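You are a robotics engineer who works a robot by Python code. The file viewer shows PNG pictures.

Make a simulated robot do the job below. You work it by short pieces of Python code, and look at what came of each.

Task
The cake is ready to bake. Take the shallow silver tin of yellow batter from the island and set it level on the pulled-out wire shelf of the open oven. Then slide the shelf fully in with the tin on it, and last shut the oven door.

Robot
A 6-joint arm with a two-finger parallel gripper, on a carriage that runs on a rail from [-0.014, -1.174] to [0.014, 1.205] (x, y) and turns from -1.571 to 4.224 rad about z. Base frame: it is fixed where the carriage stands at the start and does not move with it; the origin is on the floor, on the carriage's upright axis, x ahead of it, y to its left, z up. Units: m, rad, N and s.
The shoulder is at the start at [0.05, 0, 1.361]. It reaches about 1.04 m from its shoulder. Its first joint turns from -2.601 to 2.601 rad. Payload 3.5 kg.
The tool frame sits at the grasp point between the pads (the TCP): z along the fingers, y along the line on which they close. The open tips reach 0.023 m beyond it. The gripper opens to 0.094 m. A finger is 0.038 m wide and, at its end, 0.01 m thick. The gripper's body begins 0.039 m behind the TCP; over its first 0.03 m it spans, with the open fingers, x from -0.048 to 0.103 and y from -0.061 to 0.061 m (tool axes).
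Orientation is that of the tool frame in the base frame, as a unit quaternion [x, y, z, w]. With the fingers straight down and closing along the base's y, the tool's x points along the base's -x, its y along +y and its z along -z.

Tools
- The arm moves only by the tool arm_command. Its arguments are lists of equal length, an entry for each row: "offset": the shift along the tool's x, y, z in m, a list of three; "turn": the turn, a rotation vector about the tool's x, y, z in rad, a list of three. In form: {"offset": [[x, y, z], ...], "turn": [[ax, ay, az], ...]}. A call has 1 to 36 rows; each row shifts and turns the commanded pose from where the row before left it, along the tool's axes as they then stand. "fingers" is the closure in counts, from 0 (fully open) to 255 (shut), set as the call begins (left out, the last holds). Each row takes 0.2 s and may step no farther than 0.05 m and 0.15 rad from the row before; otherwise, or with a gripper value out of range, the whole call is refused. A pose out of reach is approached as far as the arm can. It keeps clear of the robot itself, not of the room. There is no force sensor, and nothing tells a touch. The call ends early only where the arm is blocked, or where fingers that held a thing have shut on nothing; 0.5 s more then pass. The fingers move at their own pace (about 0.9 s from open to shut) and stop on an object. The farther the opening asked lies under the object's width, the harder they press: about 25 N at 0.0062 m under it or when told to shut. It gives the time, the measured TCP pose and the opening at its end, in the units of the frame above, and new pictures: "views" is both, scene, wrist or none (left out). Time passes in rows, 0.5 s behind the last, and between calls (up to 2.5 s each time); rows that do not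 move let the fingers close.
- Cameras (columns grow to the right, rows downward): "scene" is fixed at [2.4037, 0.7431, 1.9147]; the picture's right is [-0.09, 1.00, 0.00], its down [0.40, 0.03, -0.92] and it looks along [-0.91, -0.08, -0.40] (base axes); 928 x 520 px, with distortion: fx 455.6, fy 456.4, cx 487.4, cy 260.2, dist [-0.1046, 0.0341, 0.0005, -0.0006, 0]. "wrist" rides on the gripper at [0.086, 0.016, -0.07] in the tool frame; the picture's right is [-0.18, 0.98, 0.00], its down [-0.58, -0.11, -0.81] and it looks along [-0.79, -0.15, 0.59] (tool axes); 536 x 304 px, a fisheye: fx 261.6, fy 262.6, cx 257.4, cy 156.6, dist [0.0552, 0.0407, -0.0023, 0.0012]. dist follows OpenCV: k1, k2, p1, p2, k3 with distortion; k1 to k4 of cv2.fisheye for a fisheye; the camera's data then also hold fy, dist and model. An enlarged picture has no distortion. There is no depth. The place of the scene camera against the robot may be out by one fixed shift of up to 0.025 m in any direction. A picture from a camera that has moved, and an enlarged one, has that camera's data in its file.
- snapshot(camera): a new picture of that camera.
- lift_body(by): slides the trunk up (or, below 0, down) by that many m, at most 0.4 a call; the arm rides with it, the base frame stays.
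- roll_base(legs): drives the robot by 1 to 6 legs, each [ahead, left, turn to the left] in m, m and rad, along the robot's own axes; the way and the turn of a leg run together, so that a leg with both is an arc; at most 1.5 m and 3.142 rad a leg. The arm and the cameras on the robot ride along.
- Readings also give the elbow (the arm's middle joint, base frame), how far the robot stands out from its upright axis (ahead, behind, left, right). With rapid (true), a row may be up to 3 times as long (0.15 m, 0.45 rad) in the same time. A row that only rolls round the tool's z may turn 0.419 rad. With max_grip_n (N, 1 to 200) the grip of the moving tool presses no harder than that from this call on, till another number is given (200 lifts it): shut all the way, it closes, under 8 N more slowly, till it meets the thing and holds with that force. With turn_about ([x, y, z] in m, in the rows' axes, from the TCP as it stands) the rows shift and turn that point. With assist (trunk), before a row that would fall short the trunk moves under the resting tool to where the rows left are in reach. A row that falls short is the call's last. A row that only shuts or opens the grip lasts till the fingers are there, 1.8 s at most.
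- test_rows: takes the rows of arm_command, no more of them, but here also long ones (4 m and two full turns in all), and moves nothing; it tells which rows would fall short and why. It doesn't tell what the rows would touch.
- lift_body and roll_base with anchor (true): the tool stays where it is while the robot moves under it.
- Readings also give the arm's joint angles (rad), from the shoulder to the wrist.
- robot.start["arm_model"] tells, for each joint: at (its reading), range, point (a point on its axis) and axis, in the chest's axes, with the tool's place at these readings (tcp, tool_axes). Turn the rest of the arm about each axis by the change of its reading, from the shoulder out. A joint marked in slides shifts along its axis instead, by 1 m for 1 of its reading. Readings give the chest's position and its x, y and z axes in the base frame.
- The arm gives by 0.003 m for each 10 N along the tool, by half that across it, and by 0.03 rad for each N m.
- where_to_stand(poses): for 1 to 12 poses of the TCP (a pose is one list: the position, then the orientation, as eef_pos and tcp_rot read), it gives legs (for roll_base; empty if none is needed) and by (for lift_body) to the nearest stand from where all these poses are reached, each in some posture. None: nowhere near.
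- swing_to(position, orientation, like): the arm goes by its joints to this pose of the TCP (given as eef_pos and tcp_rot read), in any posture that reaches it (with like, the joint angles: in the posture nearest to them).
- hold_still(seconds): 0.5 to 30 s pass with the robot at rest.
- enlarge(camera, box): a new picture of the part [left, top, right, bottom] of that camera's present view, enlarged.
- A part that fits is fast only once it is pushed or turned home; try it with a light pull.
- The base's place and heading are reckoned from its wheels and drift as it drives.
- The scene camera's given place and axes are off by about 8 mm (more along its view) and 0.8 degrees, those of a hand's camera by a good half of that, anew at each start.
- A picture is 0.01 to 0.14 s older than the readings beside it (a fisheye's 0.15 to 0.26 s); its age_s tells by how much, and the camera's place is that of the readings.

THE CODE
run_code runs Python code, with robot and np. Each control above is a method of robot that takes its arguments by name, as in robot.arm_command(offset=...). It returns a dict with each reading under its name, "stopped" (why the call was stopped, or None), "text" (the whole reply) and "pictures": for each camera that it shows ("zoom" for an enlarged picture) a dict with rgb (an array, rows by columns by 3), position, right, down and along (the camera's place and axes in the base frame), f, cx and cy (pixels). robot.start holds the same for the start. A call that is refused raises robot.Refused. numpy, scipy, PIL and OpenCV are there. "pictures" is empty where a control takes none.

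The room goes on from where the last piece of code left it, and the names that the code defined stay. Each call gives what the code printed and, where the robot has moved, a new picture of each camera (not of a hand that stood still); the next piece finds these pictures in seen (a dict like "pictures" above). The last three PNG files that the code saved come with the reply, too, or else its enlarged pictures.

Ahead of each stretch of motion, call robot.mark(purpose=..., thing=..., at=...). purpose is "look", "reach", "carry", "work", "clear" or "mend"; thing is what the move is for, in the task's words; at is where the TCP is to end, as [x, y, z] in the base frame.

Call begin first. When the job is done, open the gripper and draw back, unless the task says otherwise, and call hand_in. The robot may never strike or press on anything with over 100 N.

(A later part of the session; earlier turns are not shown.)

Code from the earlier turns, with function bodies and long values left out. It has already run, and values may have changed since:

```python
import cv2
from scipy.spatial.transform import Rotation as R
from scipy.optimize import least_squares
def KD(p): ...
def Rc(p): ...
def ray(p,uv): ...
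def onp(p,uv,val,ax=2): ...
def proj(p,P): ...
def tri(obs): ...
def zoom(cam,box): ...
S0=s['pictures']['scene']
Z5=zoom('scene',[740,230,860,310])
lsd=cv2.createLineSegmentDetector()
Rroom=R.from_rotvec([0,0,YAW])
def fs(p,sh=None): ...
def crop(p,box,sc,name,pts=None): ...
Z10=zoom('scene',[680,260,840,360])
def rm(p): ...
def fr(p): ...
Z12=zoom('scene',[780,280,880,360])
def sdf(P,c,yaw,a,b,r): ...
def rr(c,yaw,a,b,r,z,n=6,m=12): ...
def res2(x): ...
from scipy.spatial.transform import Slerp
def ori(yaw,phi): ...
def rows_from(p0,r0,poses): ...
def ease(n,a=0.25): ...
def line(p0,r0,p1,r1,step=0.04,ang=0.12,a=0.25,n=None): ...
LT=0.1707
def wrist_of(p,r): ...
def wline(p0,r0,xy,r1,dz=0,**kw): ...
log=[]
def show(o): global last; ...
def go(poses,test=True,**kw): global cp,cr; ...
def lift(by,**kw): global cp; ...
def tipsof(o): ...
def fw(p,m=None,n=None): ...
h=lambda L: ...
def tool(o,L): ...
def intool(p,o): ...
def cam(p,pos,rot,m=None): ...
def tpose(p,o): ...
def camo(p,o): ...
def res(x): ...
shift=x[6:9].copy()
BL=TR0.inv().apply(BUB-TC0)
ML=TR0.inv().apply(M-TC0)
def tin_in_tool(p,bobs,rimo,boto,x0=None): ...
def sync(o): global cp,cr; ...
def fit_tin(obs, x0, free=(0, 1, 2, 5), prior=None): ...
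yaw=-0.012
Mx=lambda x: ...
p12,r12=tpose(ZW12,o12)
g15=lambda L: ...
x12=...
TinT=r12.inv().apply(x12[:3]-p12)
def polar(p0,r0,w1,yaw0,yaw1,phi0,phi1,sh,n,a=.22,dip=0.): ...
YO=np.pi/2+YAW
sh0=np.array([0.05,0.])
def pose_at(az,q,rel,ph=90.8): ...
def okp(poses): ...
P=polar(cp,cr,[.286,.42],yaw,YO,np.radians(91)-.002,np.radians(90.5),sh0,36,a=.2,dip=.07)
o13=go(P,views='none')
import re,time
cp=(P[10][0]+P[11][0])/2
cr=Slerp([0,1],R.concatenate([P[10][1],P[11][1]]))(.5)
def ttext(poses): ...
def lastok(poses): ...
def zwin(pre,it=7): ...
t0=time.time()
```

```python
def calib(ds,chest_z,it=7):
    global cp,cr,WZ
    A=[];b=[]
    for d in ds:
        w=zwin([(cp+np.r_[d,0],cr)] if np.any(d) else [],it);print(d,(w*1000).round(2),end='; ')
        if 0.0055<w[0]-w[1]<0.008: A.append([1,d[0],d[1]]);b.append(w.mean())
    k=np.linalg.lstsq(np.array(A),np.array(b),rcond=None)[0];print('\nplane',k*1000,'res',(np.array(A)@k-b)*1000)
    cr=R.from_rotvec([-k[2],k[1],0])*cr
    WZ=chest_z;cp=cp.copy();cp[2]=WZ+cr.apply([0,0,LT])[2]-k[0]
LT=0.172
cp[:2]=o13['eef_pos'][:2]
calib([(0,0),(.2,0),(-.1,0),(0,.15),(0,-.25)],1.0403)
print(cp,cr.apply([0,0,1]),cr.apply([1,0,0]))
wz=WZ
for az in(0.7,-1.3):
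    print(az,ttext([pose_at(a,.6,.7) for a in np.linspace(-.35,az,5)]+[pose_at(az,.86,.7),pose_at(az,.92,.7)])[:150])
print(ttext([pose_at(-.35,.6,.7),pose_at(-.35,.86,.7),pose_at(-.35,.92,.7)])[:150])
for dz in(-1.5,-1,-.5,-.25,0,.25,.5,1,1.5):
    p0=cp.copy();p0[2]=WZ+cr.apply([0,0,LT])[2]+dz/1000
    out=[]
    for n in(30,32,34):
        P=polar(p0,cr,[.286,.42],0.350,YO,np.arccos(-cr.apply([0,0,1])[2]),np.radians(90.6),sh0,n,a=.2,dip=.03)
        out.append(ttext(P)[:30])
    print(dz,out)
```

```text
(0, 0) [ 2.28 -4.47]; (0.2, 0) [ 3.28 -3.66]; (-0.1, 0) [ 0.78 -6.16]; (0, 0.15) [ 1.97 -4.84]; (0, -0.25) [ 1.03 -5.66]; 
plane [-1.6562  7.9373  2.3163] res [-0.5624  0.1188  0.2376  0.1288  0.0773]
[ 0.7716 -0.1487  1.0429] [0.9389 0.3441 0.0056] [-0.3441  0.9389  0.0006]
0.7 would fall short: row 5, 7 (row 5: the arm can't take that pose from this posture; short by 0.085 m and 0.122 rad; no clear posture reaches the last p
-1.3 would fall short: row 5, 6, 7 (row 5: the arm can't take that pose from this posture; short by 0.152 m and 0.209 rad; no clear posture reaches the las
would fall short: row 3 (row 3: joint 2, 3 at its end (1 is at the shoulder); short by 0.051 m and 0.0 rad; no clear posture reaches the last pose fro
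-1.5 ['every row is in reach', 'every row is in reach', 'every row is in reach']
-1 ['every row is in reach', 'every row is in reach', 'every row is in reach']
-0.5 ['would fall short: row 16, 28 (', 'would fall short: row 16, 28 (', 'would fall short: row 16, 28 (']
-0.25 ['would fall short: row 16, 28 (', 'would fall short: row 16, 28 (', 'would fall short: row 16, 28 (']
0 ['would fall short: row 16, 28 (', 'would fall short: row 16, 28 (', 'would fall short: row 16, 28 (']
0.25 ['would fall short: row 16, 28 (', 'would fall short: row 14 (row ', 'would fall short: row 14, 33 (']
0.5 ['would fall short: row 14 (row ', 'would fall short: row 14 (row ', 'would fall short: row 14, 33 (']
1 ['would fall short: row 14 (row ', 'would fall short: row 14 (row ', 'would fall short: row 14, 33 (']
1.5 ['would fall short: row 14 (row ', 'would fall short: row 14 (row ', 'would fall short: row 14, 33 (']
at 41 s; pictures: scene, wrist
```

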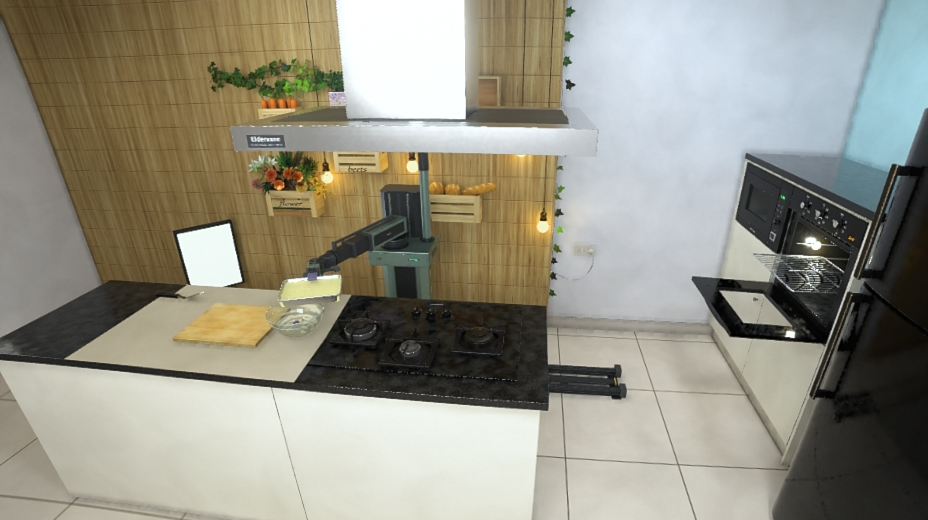

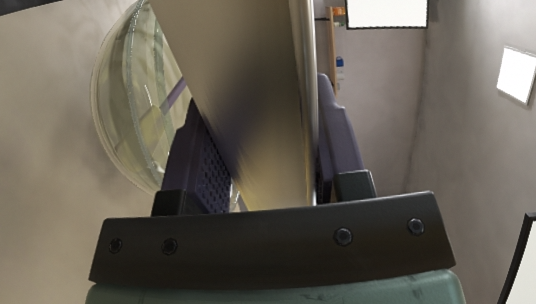

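```python
def swingP(dz,n):
    p0=cp.copy();p0[2]=WZ+cr.apply([0,0,LT])[2]+dz/1000
    return polar(p0,cr,[.286,.42],0.351,YO,np.arccos(-cr.apply([0,0,1])[2]),np.radians(90.6),sh0,n,a=.22,dip=.03)
for dz in(-4,-3.5,-3,-2.5,-2,-1.75,-1.25,-.75):
    print(dz,[ttext(swingP(dz,n))[:34] for n in(30,36)])
wz=WZ-0.0018
for az in(0.7,-1.3,-.35):
    print(az,ttext([pose_at(a,.6,.7) for a in np.linspace(-.35,az,5)]+[pose_at(az,.84,.7),pose_at(az,.92,.7)])[:130])
print(ttext([pose_at(-.35,.6,.7),pose_at(-.35,.46,.7),pose_at(-.35,.37,.7)])[:150])
```

```text
-4 ['would fall short: row 1, 14 (row 1', 'would fall short: row 1, 14 (row 1']
-3.5 ['would fall short: row 1, 14 (row 1', 'would fall short: row 1, 14 (row 1']
-3 ['would fall short: row 1, 14 (row 1', 'would fall short: row 1, 14 (row 1']
-2.5 ['every row is in reach', 'every row is in reach']
-2 ['every row is in reach', 'every row is in reach']
-1.75 ['every row is in reach', 'every row is in reach']
-1.25 ['every row is in reach', 'every row is in reach']
-0.75 ['every row is in reach', 'would fall short: row 16, 28 (row ']
0.7 would fall short: row 7 (row 7: joint 2, 3 at its end (1 is at the shoulder); short by 0.052 m and 0.0 rad; no clear posture reach
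-1.3 would fall short: row 5, 7 (row 5: the arm can't take that pose from this posture; short by 0.055 m and 0.07 rad; no clear posture
-0.35 would fall short: row 7 (row 7: joint 2, 3 at its end (1 is at the shoulder); short by 0.051 m and 0.0 rad; no clear posture reach
would fall short: row 3 (row 3: joint 2, 3 at its end (1 is at the shoulder); short by 0.034 m and 0.0 rad; no clear posture reaches the last pose fro
at 41 s; pictures: scene, wrist
```

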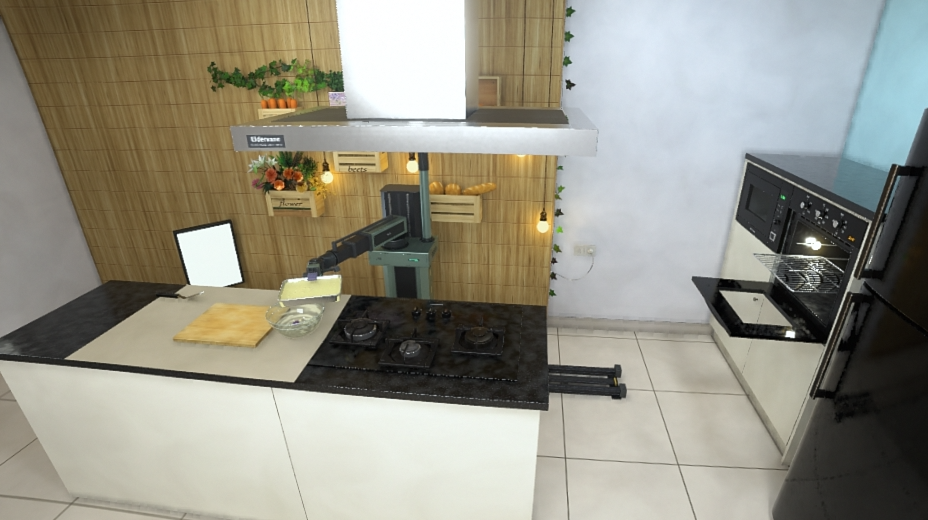

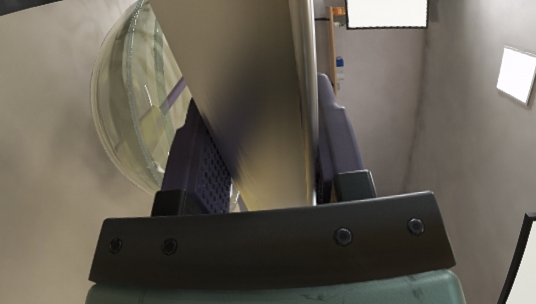

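```python
def go(poses,test=True,**kw):
    global cp,cr,short
    off,tr=rows_from(cp,cr,poses)
    if test:
        t=robot.test_rows(offset=off,turn=tr)['text']
        if 'every row' not in t: print('NOT RUN',t);short=True;return None
    o=robot.arm_command(offset=off,turn=tr,**kw)
    cp,cr=np.array(poses[-1][0]),poses[-1][1];show(o)
    short=('out of reach' in o['text']) or bool(o['stopped'])
    if short: print(o['text']);sync(o)
    return o
def zat(P,w=100):
    u=proj(fs(S0),P)[0];hh=w*0.28
    return zoom('scene',[int(u[0]-w/2),int(u[1]-hh),int(u[0]+w/2),int(u[1]+hh)])
o14=go(swingP(-1.75,32),views='none')
if o14: ZS14=zat(cp+cr.apply(TinT)*.5,110)
```

```text
t 45.1 pos [0.5373, 0.4293, 1.04] err [ 0.2493 -0.1627 -0.0004] rot err [-0.0161 -0.0133 -0.4144] gap 0.0379 chest [-0.0001, 0.0006, 1.0404] q [-0.581, 0.0, 0.049, 0.049, 1.573, -0.565, -0.019] stopped None
time_s: 45.1
eef_pos: [0.5373, 0.4293, 1.04]
tcp_rot: [0.144, 0.693, 0.689, 0.155]
finger_gap: 0.0379
joint angles: [-0.581, 0.0, 0.049, 0.049, 1.573, -0.565, -0.019]
elbow: [0.3836, 0.218, 1.0409]
out of reach, approached as far as the arm can: row 21 (row 21: the arm can't take that pose from this posture; short by 0.019 m and 0.017 rad)
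joints allow a turn about the tool's z of: [2.967, -2.967]
trunk travel left (down, up): [-0.567, 0.403]
robot x, y, heading: [0.0008, 0.0007, 0.008]
stands out: [0.564, 0.287, 1.417, 1.386]
chest position: [-0.0001, 0.0006, 1.0404]
chest axes: [[1.0, 0.0001, -0.0003], [-0.0001, 1.0, -0.0006], [0.0003, 0.0006, 1.0]]
at 45 s; pictures: scene, wrist, 383_zoom.png
```

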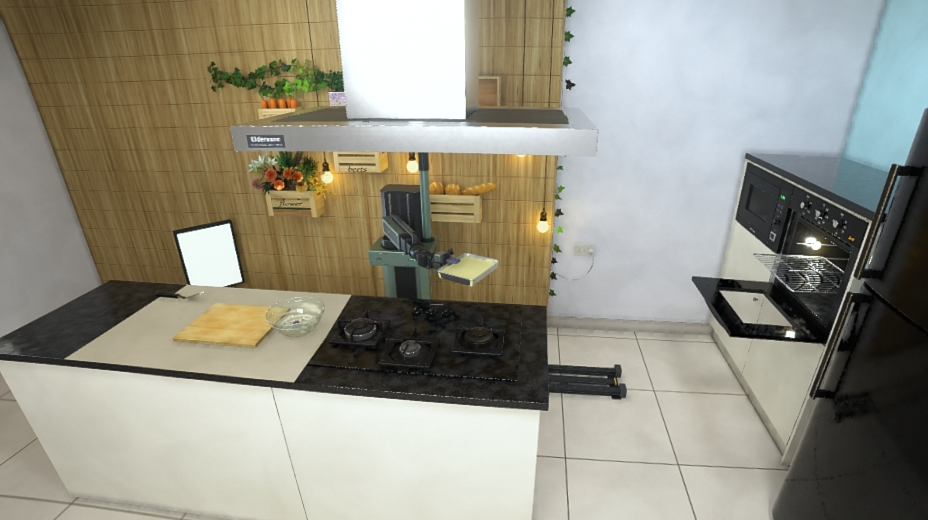

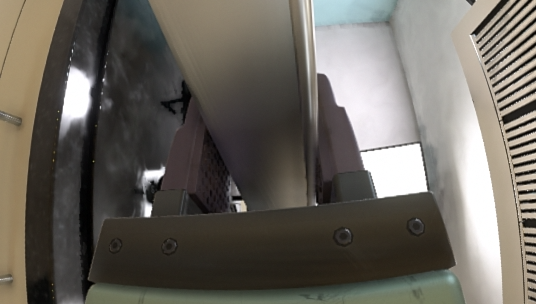

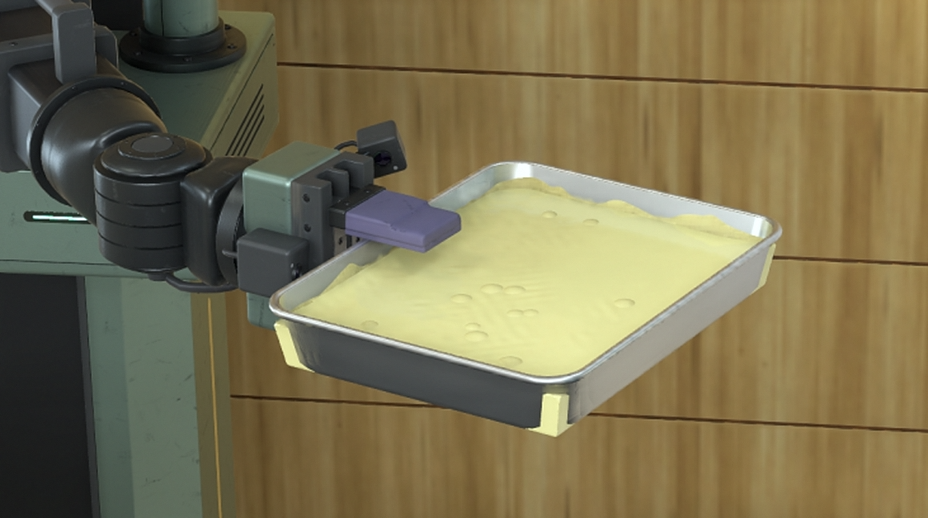

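```python
o15=robot.roll_base(legs=[[0.0142,1.2,0]]);sync(o15);show(o15);print(o15['text'])
ZS15=zat(cp+cr.apply(TinT)*.5,130)
```

```text
t 51.2 pos [0.5383, 1.6475, 1.0385] err [0. 0. 0.] rot err [0. 0. 0.] gap 0.0379 chest [0.0137, 1.2034, 1.039] q [-0.578, 0.0, 0.049, 0.049, 1.574, -0.569, -0.007] stopped None
time_s: 51.2
eef_pos: [0.5383, 1.6475, 1.0385]
tcp_rot: [0.137, 0.694, 0.693, 0.14]
finger_gap: 0.0379
joint angles: [-0.578, 0.0, 0.049, 0.049, 1.574, -0.569, -0.007]
elbow: [0.3886, 1.4295, 1.0413]
trunk travel left (down, up): [-0.564, 0.406]
robot x, y, heading: [0.0127, 1.2033, 0.034]
stands out: [0.565, 0.287, 0.457, 2.59]
chest position: [0.0137, 1.2034, 1.039]
chest axes: [[0.9995, 0.0314, -0.0005], [-0.0314, 0.9995, -0.0003], [0.0005, 0.0003, 1.0]]
at 51 s; pictures: scene, wrist, 386_zoom.png
```

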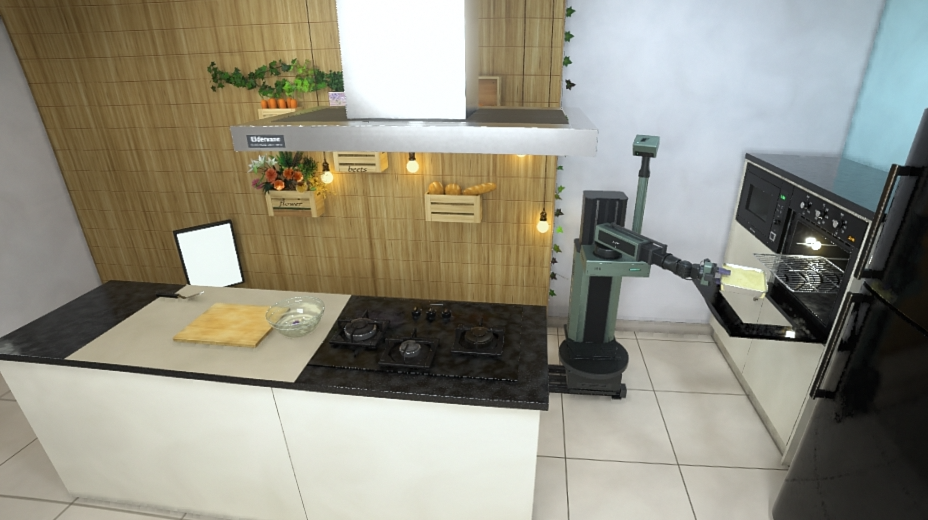

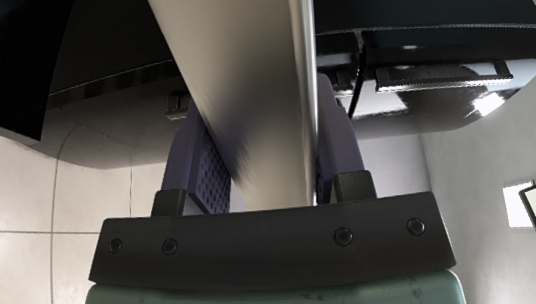

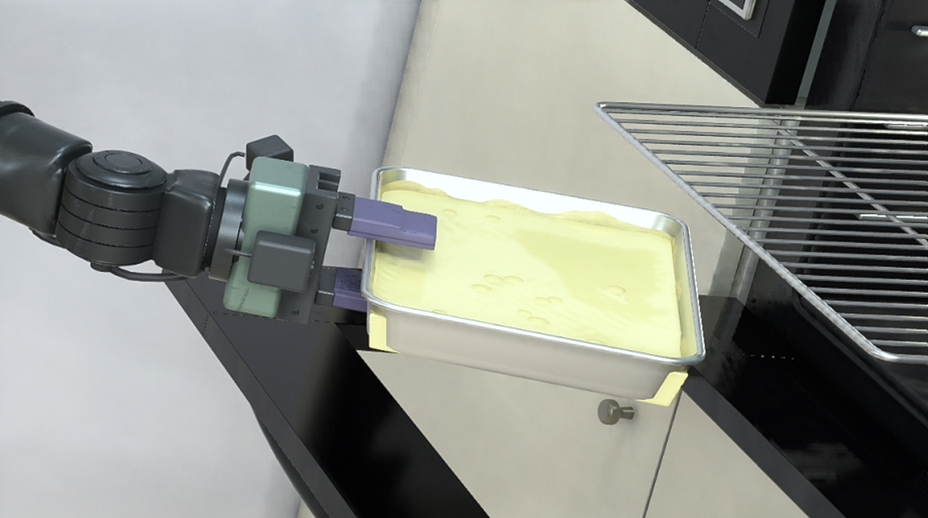

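```python
o16=robot.hold_still(seconds=0.5);show(o16)
ZS16=zat(cp+cr.apply(TinT)*.3,100);W16=robot.snapshot(camera='wrist')['pictures']['wrist']
p16,r16=tpose(W16,o16)
TinR=r12.inv()*R.from_rotvec([x12[3],x12[4],0])*R.from_rotvec([0,0,x12[5]])
MT=TinR.apply(np.r_[ML,BL])+TinT
crop(ZS16,[0,0,928,520],2,'a.png',proj(fs(ZS16),np.r_[p16+r16.apply(MT),tipsof(o16)]))
def manh(o,boxes):
    N=[];A=[]
    for b in boxes:
        p=camo(zoom('wrist',b),o);L=lsd.detect(cv2.cvtColor(p['rgb'],cv2.COLOR_RGB2GRAY))[0]
        if L is None: continue
        for l in L.reshape(-1,4):
            if np.hypot(l[2]-l[0],l[3]-l[1])>70:
                n=np.cross(ray(p,l[:2]),ray(p,l[2:]));A.append(np.linalg.norm(n));N.append(n/A[-1])
    N=Rroom.inv().apply(np.array(N));A=np.array(A);v=np.zeros(3)
    for thr in[.04,.02,.01,.006]:
        Nn=R.from_rotvec(v).apply(N);k=np.abs(Nn).argmin(1);m=np.abs(Nn).min(1)<thr
        f=lambda v:(R.from_rotvec(v).apply(N[m])[np.arange(m.sum()),k[m]])*A[m]/0.2
        v=least_squares(f,v,loss='soft_l1',f_scale=0.001).x
    print('manhattan',m.sum(),np.bincount(k[m]),v,f(v).std());return v
manh(o16,[[0,150,140,300],[0,0,160,160],[400,130,536,300],[350,0,536,150]])
Zb=zoom('scene',[540,330,660,410]);crop(Zb,[0,0,928,520],1.5,'b.png',proj(fs(Zb),[[0.0137,1.2034,z] for z in np.arange(0,.3,.05)]))
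```

```text
t 51.7 pos [0.5385, 1.6478, 1.0371] err [ 0.0002  0.0003 -0.0014] rot err [ 0.0053 -0.0025 -0.0014] gap 0.0379 chest [0.0146, 1.2034, 1.0359] q [-0.578, 0.0, 0.049, 0.049, 1.581, -0.569, -0.012] stopped None
manhattan 47 [12 11 24] [-0.0053  0.003  -0.0008] 0.0015777746547208354
at 52 s; pictures: scene, wrist, a.png, b.png
```

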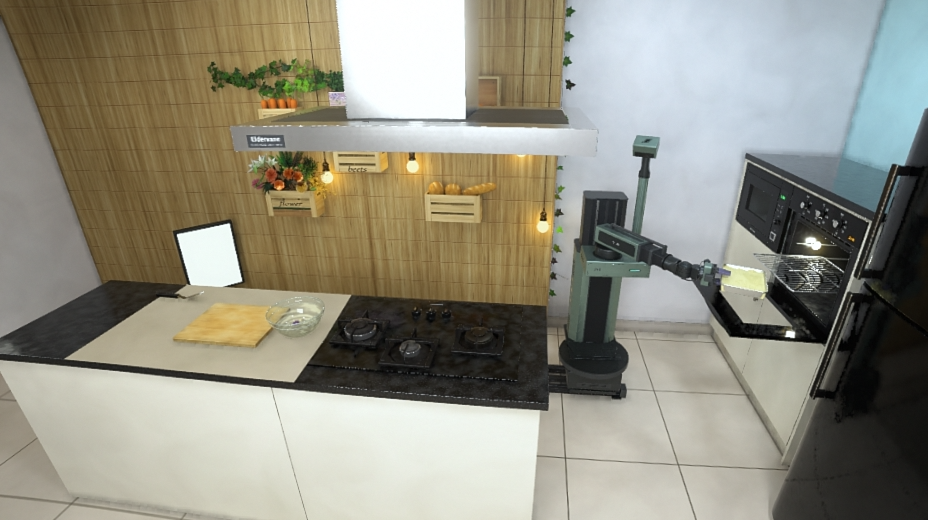

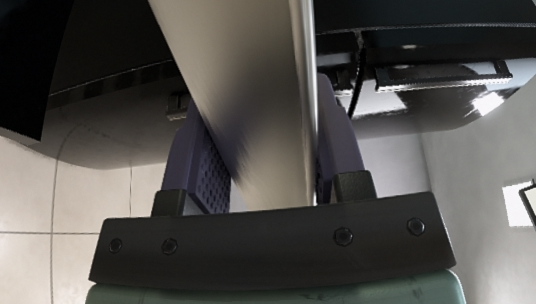

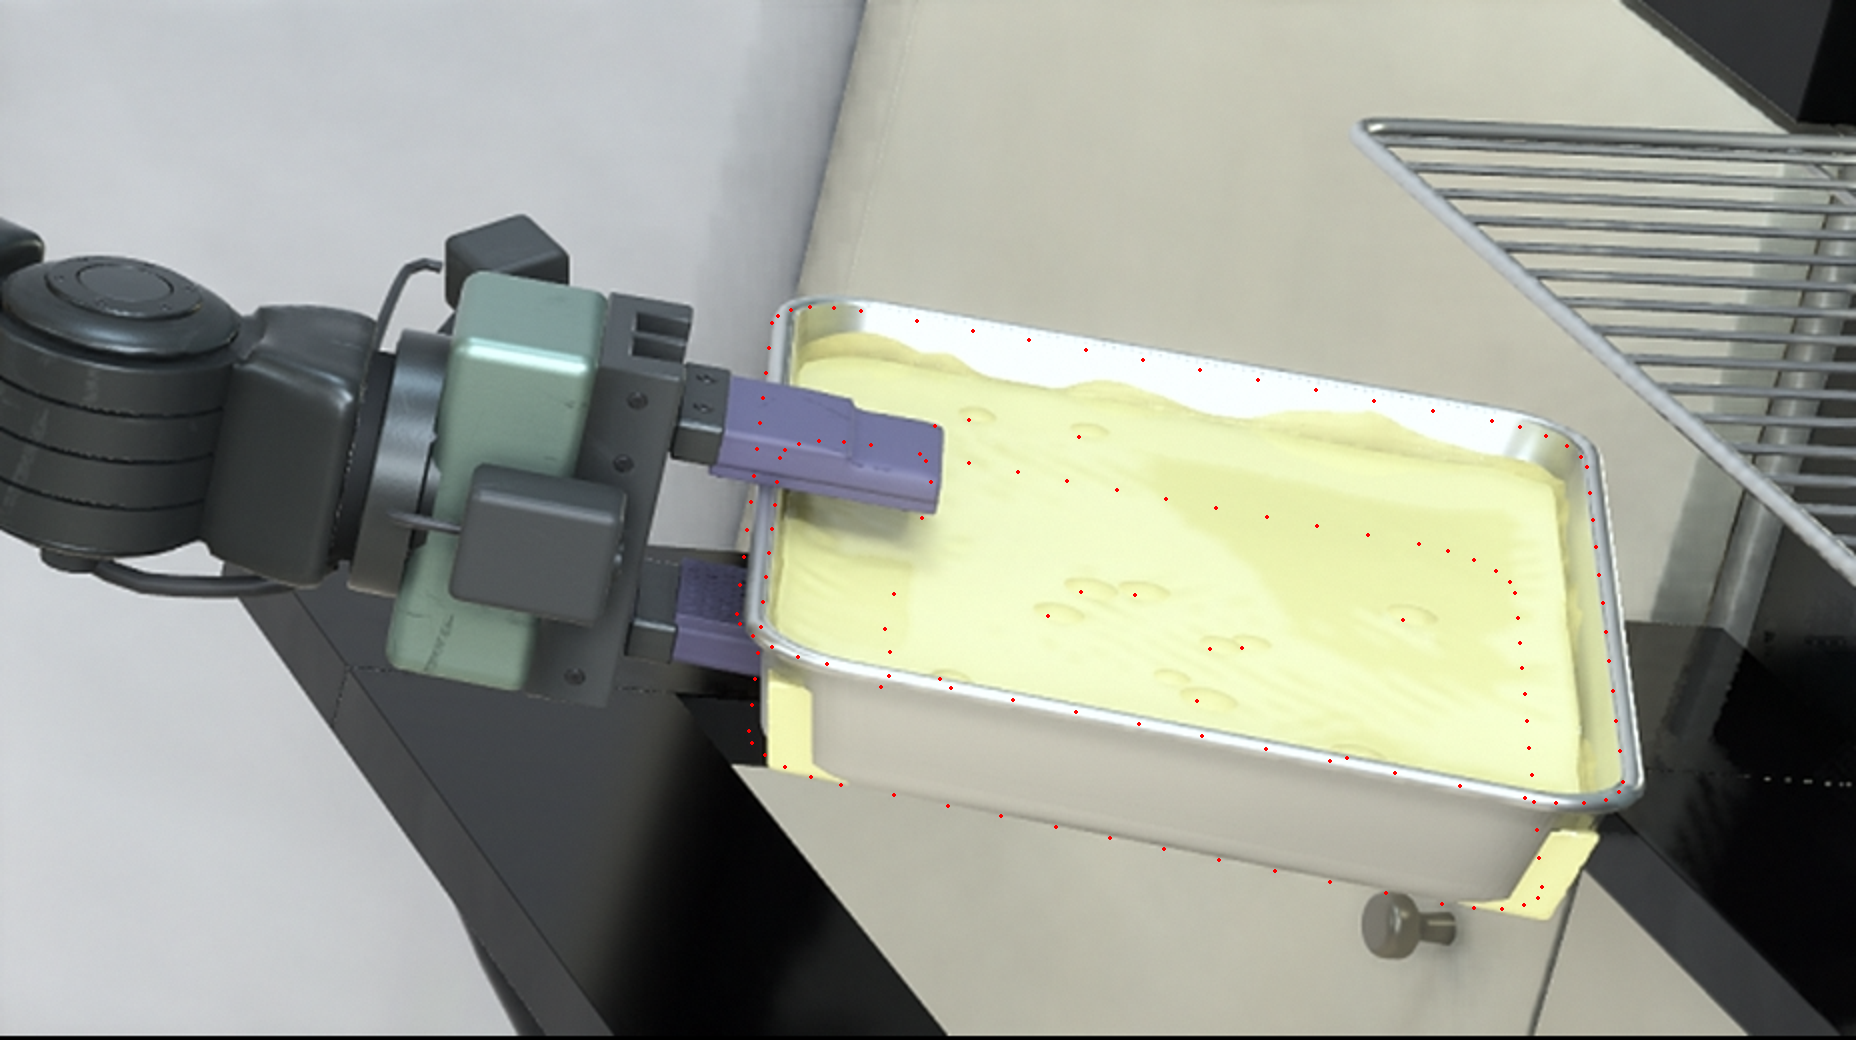

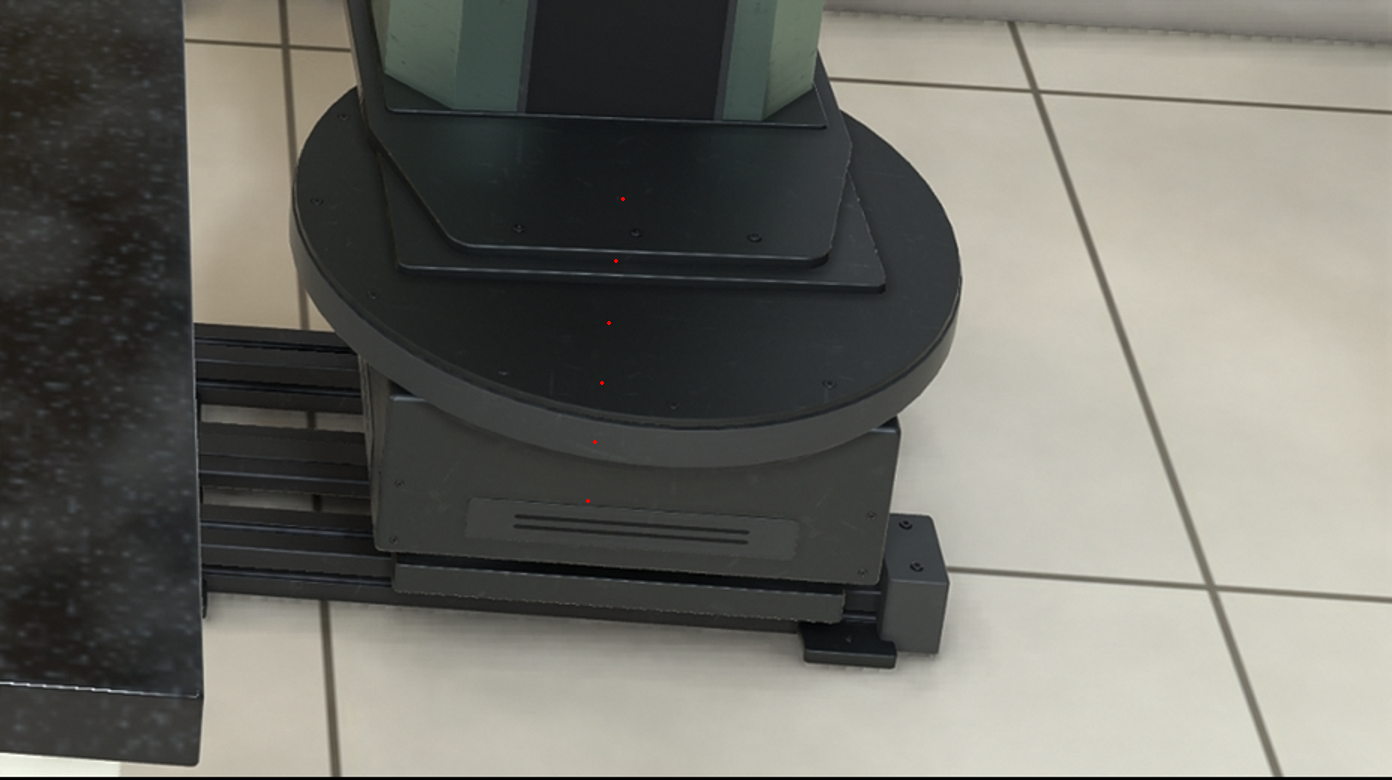

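```python
cp=(np.array(o15['eef_pos'])+o16['eef_pos'])/2;cr=R.from_quat([o15['tcp_rot'],o16['tcp_rot']]).mean()
calib([(.1,0),(-.1,0.05),(0,.2),(-.2,.25)],1.037)
print(cp,cr.apply([0,0,1]),cr.apply([1,0,0]))
def wl(xy,r1,dz=0.,p0=None,r0=None,**kw):
    p0=cp if p0 is None else p0;r0=cr if r0 is None else r0
    p0=np.array(p0);p0[2]=WZ+r0.apply([0,0,LT])[2]+dz/1000
    return wline(p0,r0,xy,r1,**kw)
Rp=ori(YO,np.radians(90.5))
for dz in np.arange(-3,3.1,.5):
    Pa=wl([0.304,1.955],Rp,dz,n=15,a=.3)
    back=wl(cp[:2],cr,dz,*Pa[-1],n=15,a=.3)
    print(dz,ttext(Pa)[:30],'|',ttext(Pa+back)[:34])
```

```text
(0.1, 0) [ 3.53 -3.28]; (-0.1, 0.05) [ 3.34 -3.47]; (0, 0.2) [ 3.97 -2.84]; (-0.2, 0.25) [ 3.97 -2.84]; 
plane [-0.0513  1.2946  3.3036] res [-0.0469  0.0469  0.0469 -0.0469]
[0.5384 1.6477 1.0368] [ 0.3847  0.923  -0.0012] [-0.923   0.3847 -0.0047]
-3.0 would fall short: row 5 (row 5 | would fall short: row 5, 21 (row 5
-2.5 would fall short: row 5 (row 5 | would fall short: row 5, 21 (row 5
-2.0 every row is in reach | every row is in reach
-1.5 every row is in reach | every row is in reach
-1.0 every row is in reach | every row is in reach
-0.5 every row is in reach | every row is in reach
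0.0 every row is in reach | would fall short: row 25 (row 25: 
0.5 every row is in reach | would fall short: row 25 (row 25: 
1.0 every row is in reach | would fall short: row 21 (row 21: 
1.5 would fall short: row 14 (row  | would fall short: row 14 (row 14: 
2.0 would fall short: row 13 (row  | would fall short: row 13 (row 13: 
2.5 would fall short: row 13 (row  | would fall short: row 13 (row 13: 
3.0 would fall short: row 2 (row 2 | would fall short: row 2 (row 2: th
at 52 s; pictures: scene, wrist
```

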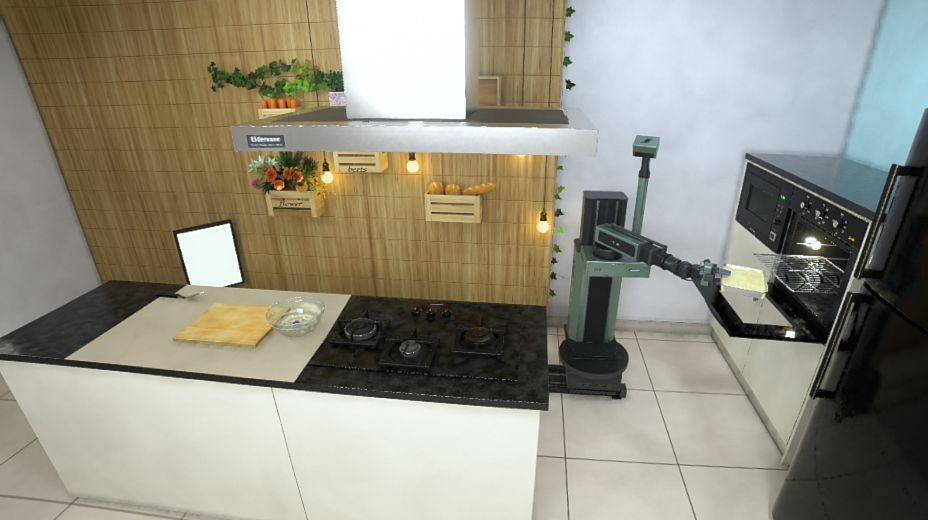

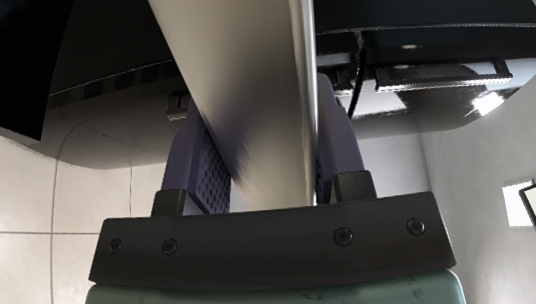

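```python
robot.mark(purpose='carry',thing='silver tin of batter',at=[0.304,1.962,0.996])
o=go(wl([0.304,1.957],Rp,-1.0,n=15,a=.3),views='none')
o17=robot.hold_still(seconds=0.5);show(o17)
ZS17=zoom('scene',[735,215,865,310]);ZW17=zoom('wrist',[0,0,260,220])
p17,r17=tpose(ZW17,o17)
crop(ZS17,[0,0,928,520],2,'a.png',proj(fs(ZS17),np.r_[p17+r17.apply(MT),tipsof(o17)]));crop(ZW17,[0,0,536,536],2,'b.png')
```

```text
t 54.7 pos [0.3511, 1.8976, 1.0377] err [ 0.0471 -0.0594  0.0002] rot err [-0.0017 -0.0038 -0.0773] gap 0.0379 chest [0.0145, 1.2037, 1.036] q [-1.058, 0.0, 0.094, 0.094, 1.59, -0.393, -0.024] stopped None
time_s: 54.7
eef_pos: [0.3511, 1.8976, 1.0377]
tcp_rot: [0.03, 0.704, 0.709, 0.033]
finger_gap: 0.0379
joint angles: [-1.058, 0.0, 0.094, 0.094, 1.59, -0.393, -0.024]
elbow: [0.293, 1.635, 1.0382]
out of reach, approached as far as the arm can: row 11 (row 11: the arm can't take that pose from this posture; short by 0.012 m and 0.017 rad)
joints allow a turn about the tool's z of: [2.967, -2.967]
trunk travel left (down, up): [-0.564, 0.406]
robot x, y, heading: [0.0126, 1.2035, 0.034]
stands out: [0.402, 0.287, 0.709, 2.59]
chest position: [0.0145, 1.2037, 1.036]
chest axes: [[0.9995, 0.0314, -0.0003], [-0.0314, 0.9995, -0.0006], [0.0003, 0.0006, 1.0]]
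t 55.2 pos [0.3512, 1.8975, 1.0377] err [ 0.0001 -0.0001  0.    ] rot err [-0.0001 -0.0028  0.0028] gap 0.0379 chest [0.0145, 1.2037, 1.036] q [-1.058, 0.0, 0.094, 0.094, 1.59, -0.393, -0.024] stopped None
at 55 s; pictures: scene, wrist, a.png, b.png
```

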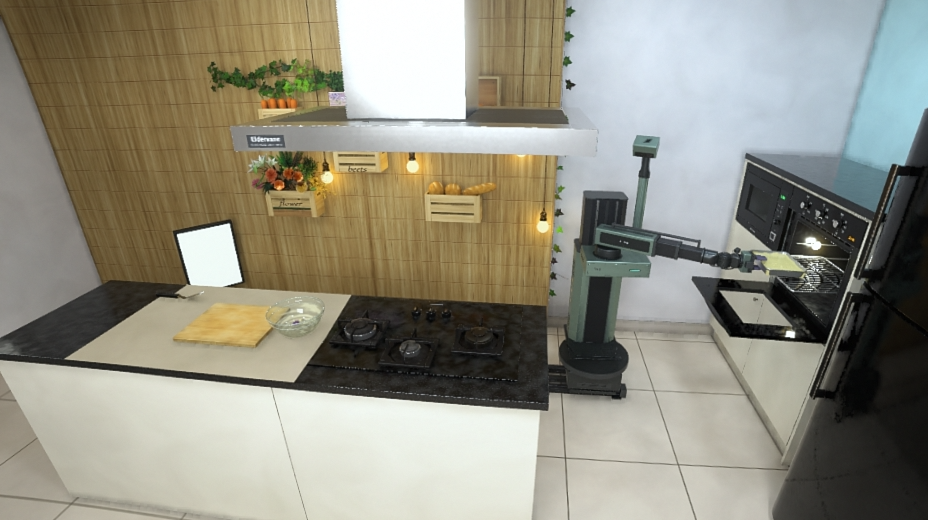

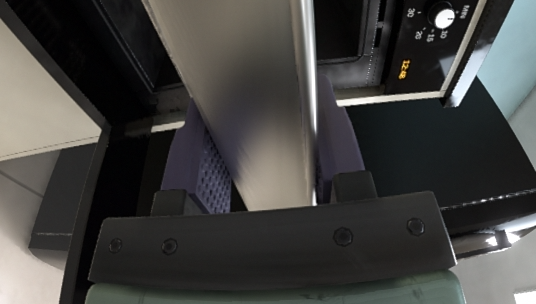

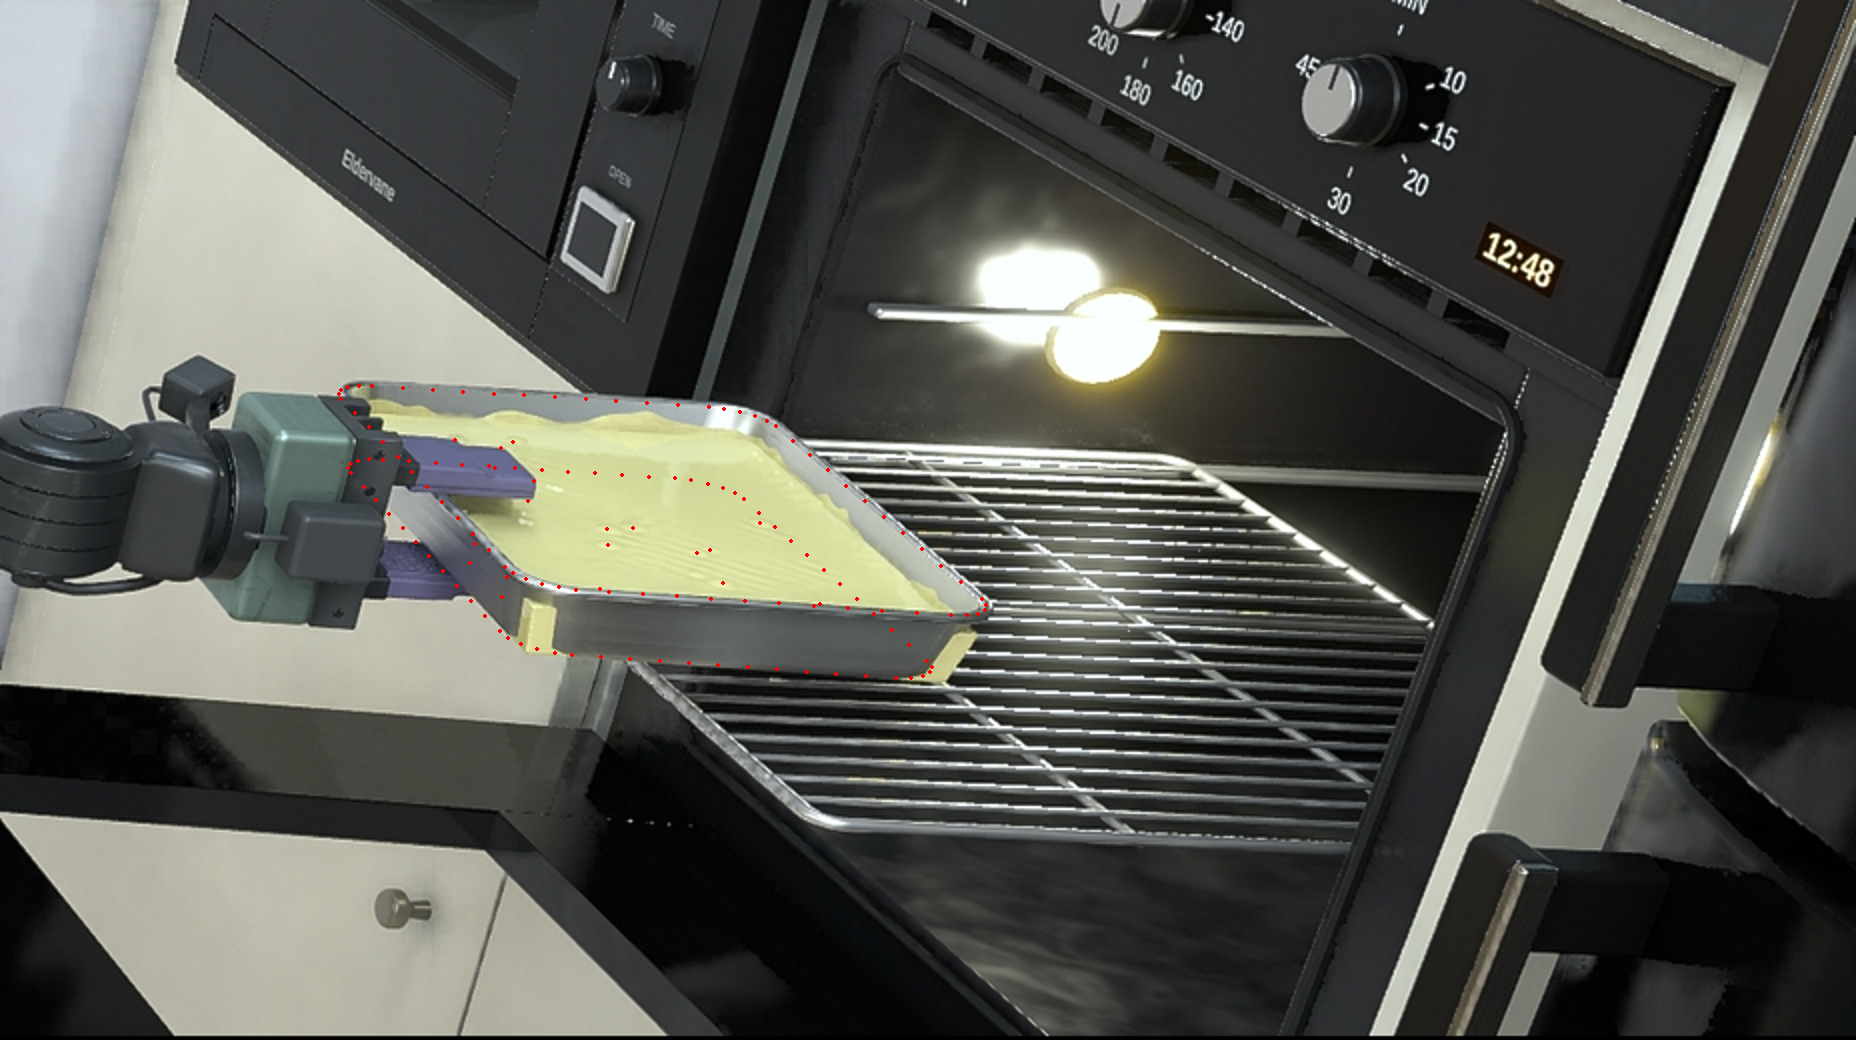

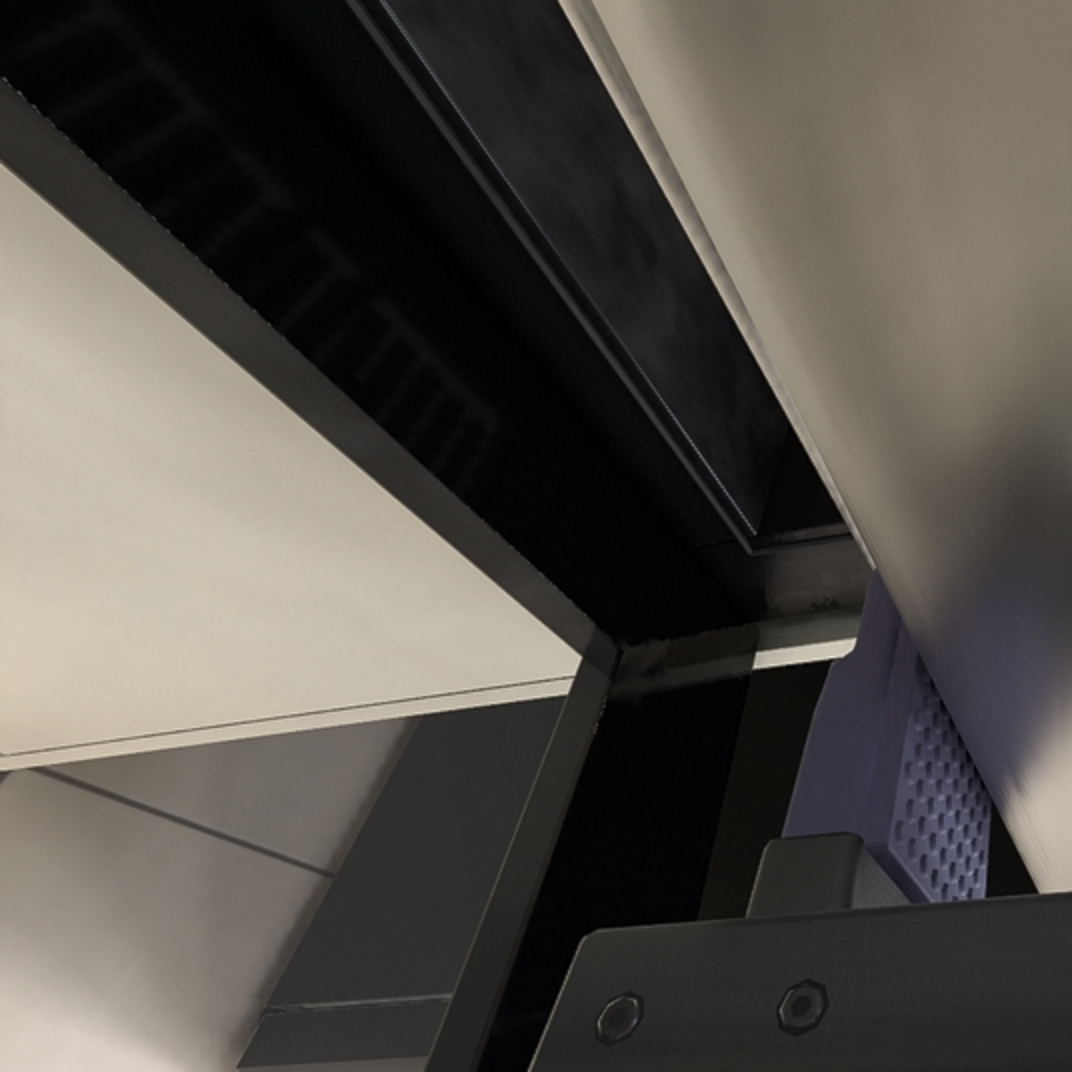

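```python
v17=manh(o17,[[0,0,180,160],[0,120,170,300],[330,0,536,130],[400,100,536,300]])
c17=rm(cam(ZW17,p17,R.from_rotvec(v17*.7)*r17))
def yz_of(obs):
    A=[];b=[]
    for c,u in obs:
        d=ray(c,u);n=np.array([d[2],-d[1]]);n/=np.linalg.norm(n);A.append(n);b.append(n@c['position'][1:])
    x=np.linalg.lstsq(np.array(A),np.array(b),rcond=None)[0];return x,np.array(A)@x-b
shift0=shift.copy();shift=shift0+[0,-0.002,-0.0005]
print('bar lower-front edge',yz_of([(c17,h((557,0))),(c17,h((715,286))),(c17,h((873,569))),(fr(ZS17),h((626,663))),(fr(ZS17),h((790,810)))]))
print('cav BR',tri([(c17,h((754,534))),(fr(Z12),(430,288))]))
print('window corner',tri([(c17,h((621,650))),(fr(Z10),(664,341))]))
ZW17b=zoom('wrist',[320,0,500,130]);crop(ZW17b,[0,0,536,536],2,'b.png')
```

```text
manhattan 58 [32  6 20] [-0.0036 -0.0015 -0.0014] 0.0017964482306143327
bar lower-front edge (array([1.9815, 0.9788]), array([-0.0001, -0.0001,  0.0003,  0.0004, -0.0004]))
cav BR (array([0.5145, 2.1948, 0.811 ]), [0.0012, 0.0012])
window corner (array([0.4861, 2.0859, 0.7789]), [0.0004, 0.0004])
at 55 s; pictures: b.png
```

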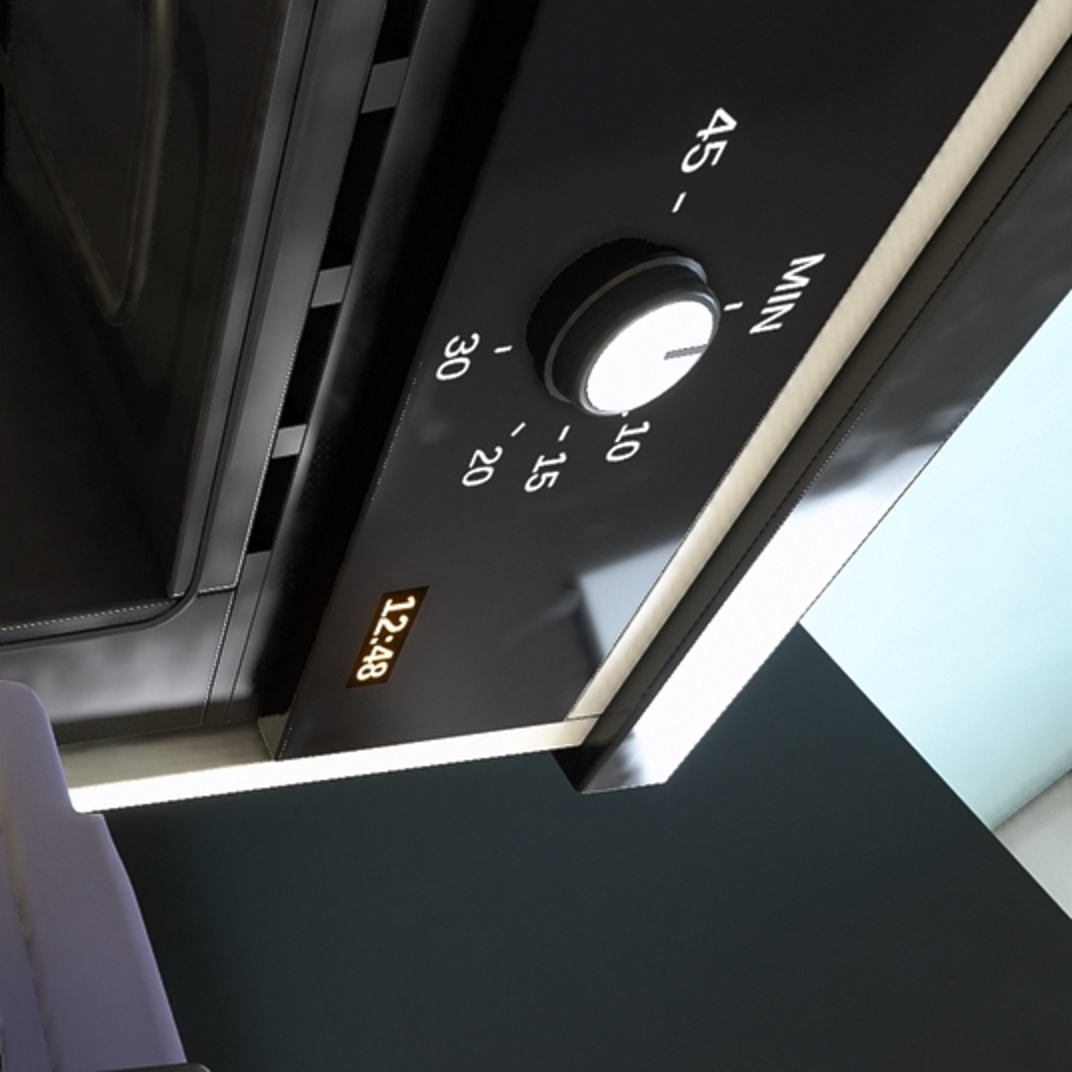

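```python
c17b=rm(cam(ZW17b,p17,R.from_rotvec(v17*.7)*r17))
for a,b in[((503,349),(1350,171)),((518,430),(1404,159)),((732,306),(1401,30)),((429,587),(1490,222)),((387,683),(1552,297)),((169,596),(1502,420))]:
    print(tri([(c17b,h(a)),(fr(ZS17),h(b))]))
for yy in(2.19,2.195,2.2):
    print(yy,onp(fr(ZS17),h((899,66)),yy,1),onp(fr(ZS17),h((1503,420)),yy,1))
for z in(0.975,0.98,0.985):
    print(z,[onp(fr(Z5),u,z)[:2] for u in[(220,160),(560,399),(280,281),(690,222)]])
```

```text
(array([0.4225, 2.1644, 1.2517]), [0.0004, 0.0004])
(array([0.4496, 2.1641, 1.267 ]), [0.0007, 0.0007])
(array([0.4226, 2.1645, 1.3135]), [0.0006, 0.0006])
(array([0.506 , 2.1642, 1.2605]), [0.0008, 0.0008])
(array([0.5499, 2.1615, 1.2524]), [0.0073, 0.0073])
(array([0.5124, 2.1918, 1.1769]), [0.0008, 0.0008])
2.19 [0.0689 2.19   1.1797] [0.515  2.19   1.1788]
2.195 [0.0606 2.195  1.1771] [0.5083 2.195  1.1762]
2.2 [0.0523 2.2    1.1745] [0.5016 2.2    1.1736]
0.975 [array([0.0652, 2.0639]), array([0.5003, 2.1   ]), array([0.315 , 1.9961]), array([0.1591, 2.3877])]
0.98 [array([0.0777, 2.057 ]), array([0.5105, 2.0929]), array([0.3262, 1.9896]), array([0.1711, 2.3791])]
0.985 [array([0.0902, 2.0501]), array([0.5207, 2.0858]), array([0.3374, 1.9831]), array([0.1831, 2.3705])]
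at 55 s; pictures: none, as the robot has not moved
```

```python
cr=R.from_quat([log[-2]['tcp_rot'],o17['tcp_rot']]).mean()
calib([(.1,0),(-.1,0.05),(0,.2),(0,-.15)],1.0365)
print(cp,cr.apply([0,0,1]),cr.apply([1,0,0]))
o=go(wl([0.3125,1.948],Rp,-0.5,n=5,a=.3),views='none')
o18=robot.hold_still(seconds=0.5);show(o18)
ZS18=zoom('scene',[745,235,835,300]);ZW18=zoom('wrist',[0,0,260,220])
p18,r18=tpose(ZW18,o18)
crop(ZS18,[0,0,928,520],2,'a.png',proj(fs(ZS18),np.r_[p18+r18.apply(MT),tipsof(o18)]));crop(ZW18,[0,0,536,536],2,'b.png')
```

```text
(0.1, 0) [ 1.16 -5.66]; (-0.1, 0.05) [ 0.53 -6.47]; (0, 0.2) [ 1.47 -5.34]; (0, -0.15) [ 0.84 -5.97]; 
plane [-2.4743  4.0402  1.7857] res [ 0.1797  0.1797 -0.1797 -0.1797]
[0.3511 1.8976 1.0399] [0.0876 0.9961 0.0052] [-0.9962  0.0876 -0.0015]
t 57.0 pos [0.3135, 1.9475, 1.0379] err [ 0.001  -0.0005  0.0004] rot err [ 0.0026 -0.0056 -0.0024] gap 0.0379 chest [0.0144, 1.2037, 1.036] q [-1.131, 0.0, 0.112, 0.112, 1.6, -0.394, -0.031] stopped None
t 57.5 pos [0.3116, 1.9464, 1.0381] err [-0.0009 -0.0016  0.0006] rot err [ 0.0011 -0.0042 -0.0038] gap 0.0379 chest [0.0144, 1.2038, 1.036] q [-1.133, 0.0, 0.11, 0.11, 1.604, -0.393, -0.035] stopped None
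at 58 s; pictures: scene, wrist, a.png, b.png
```

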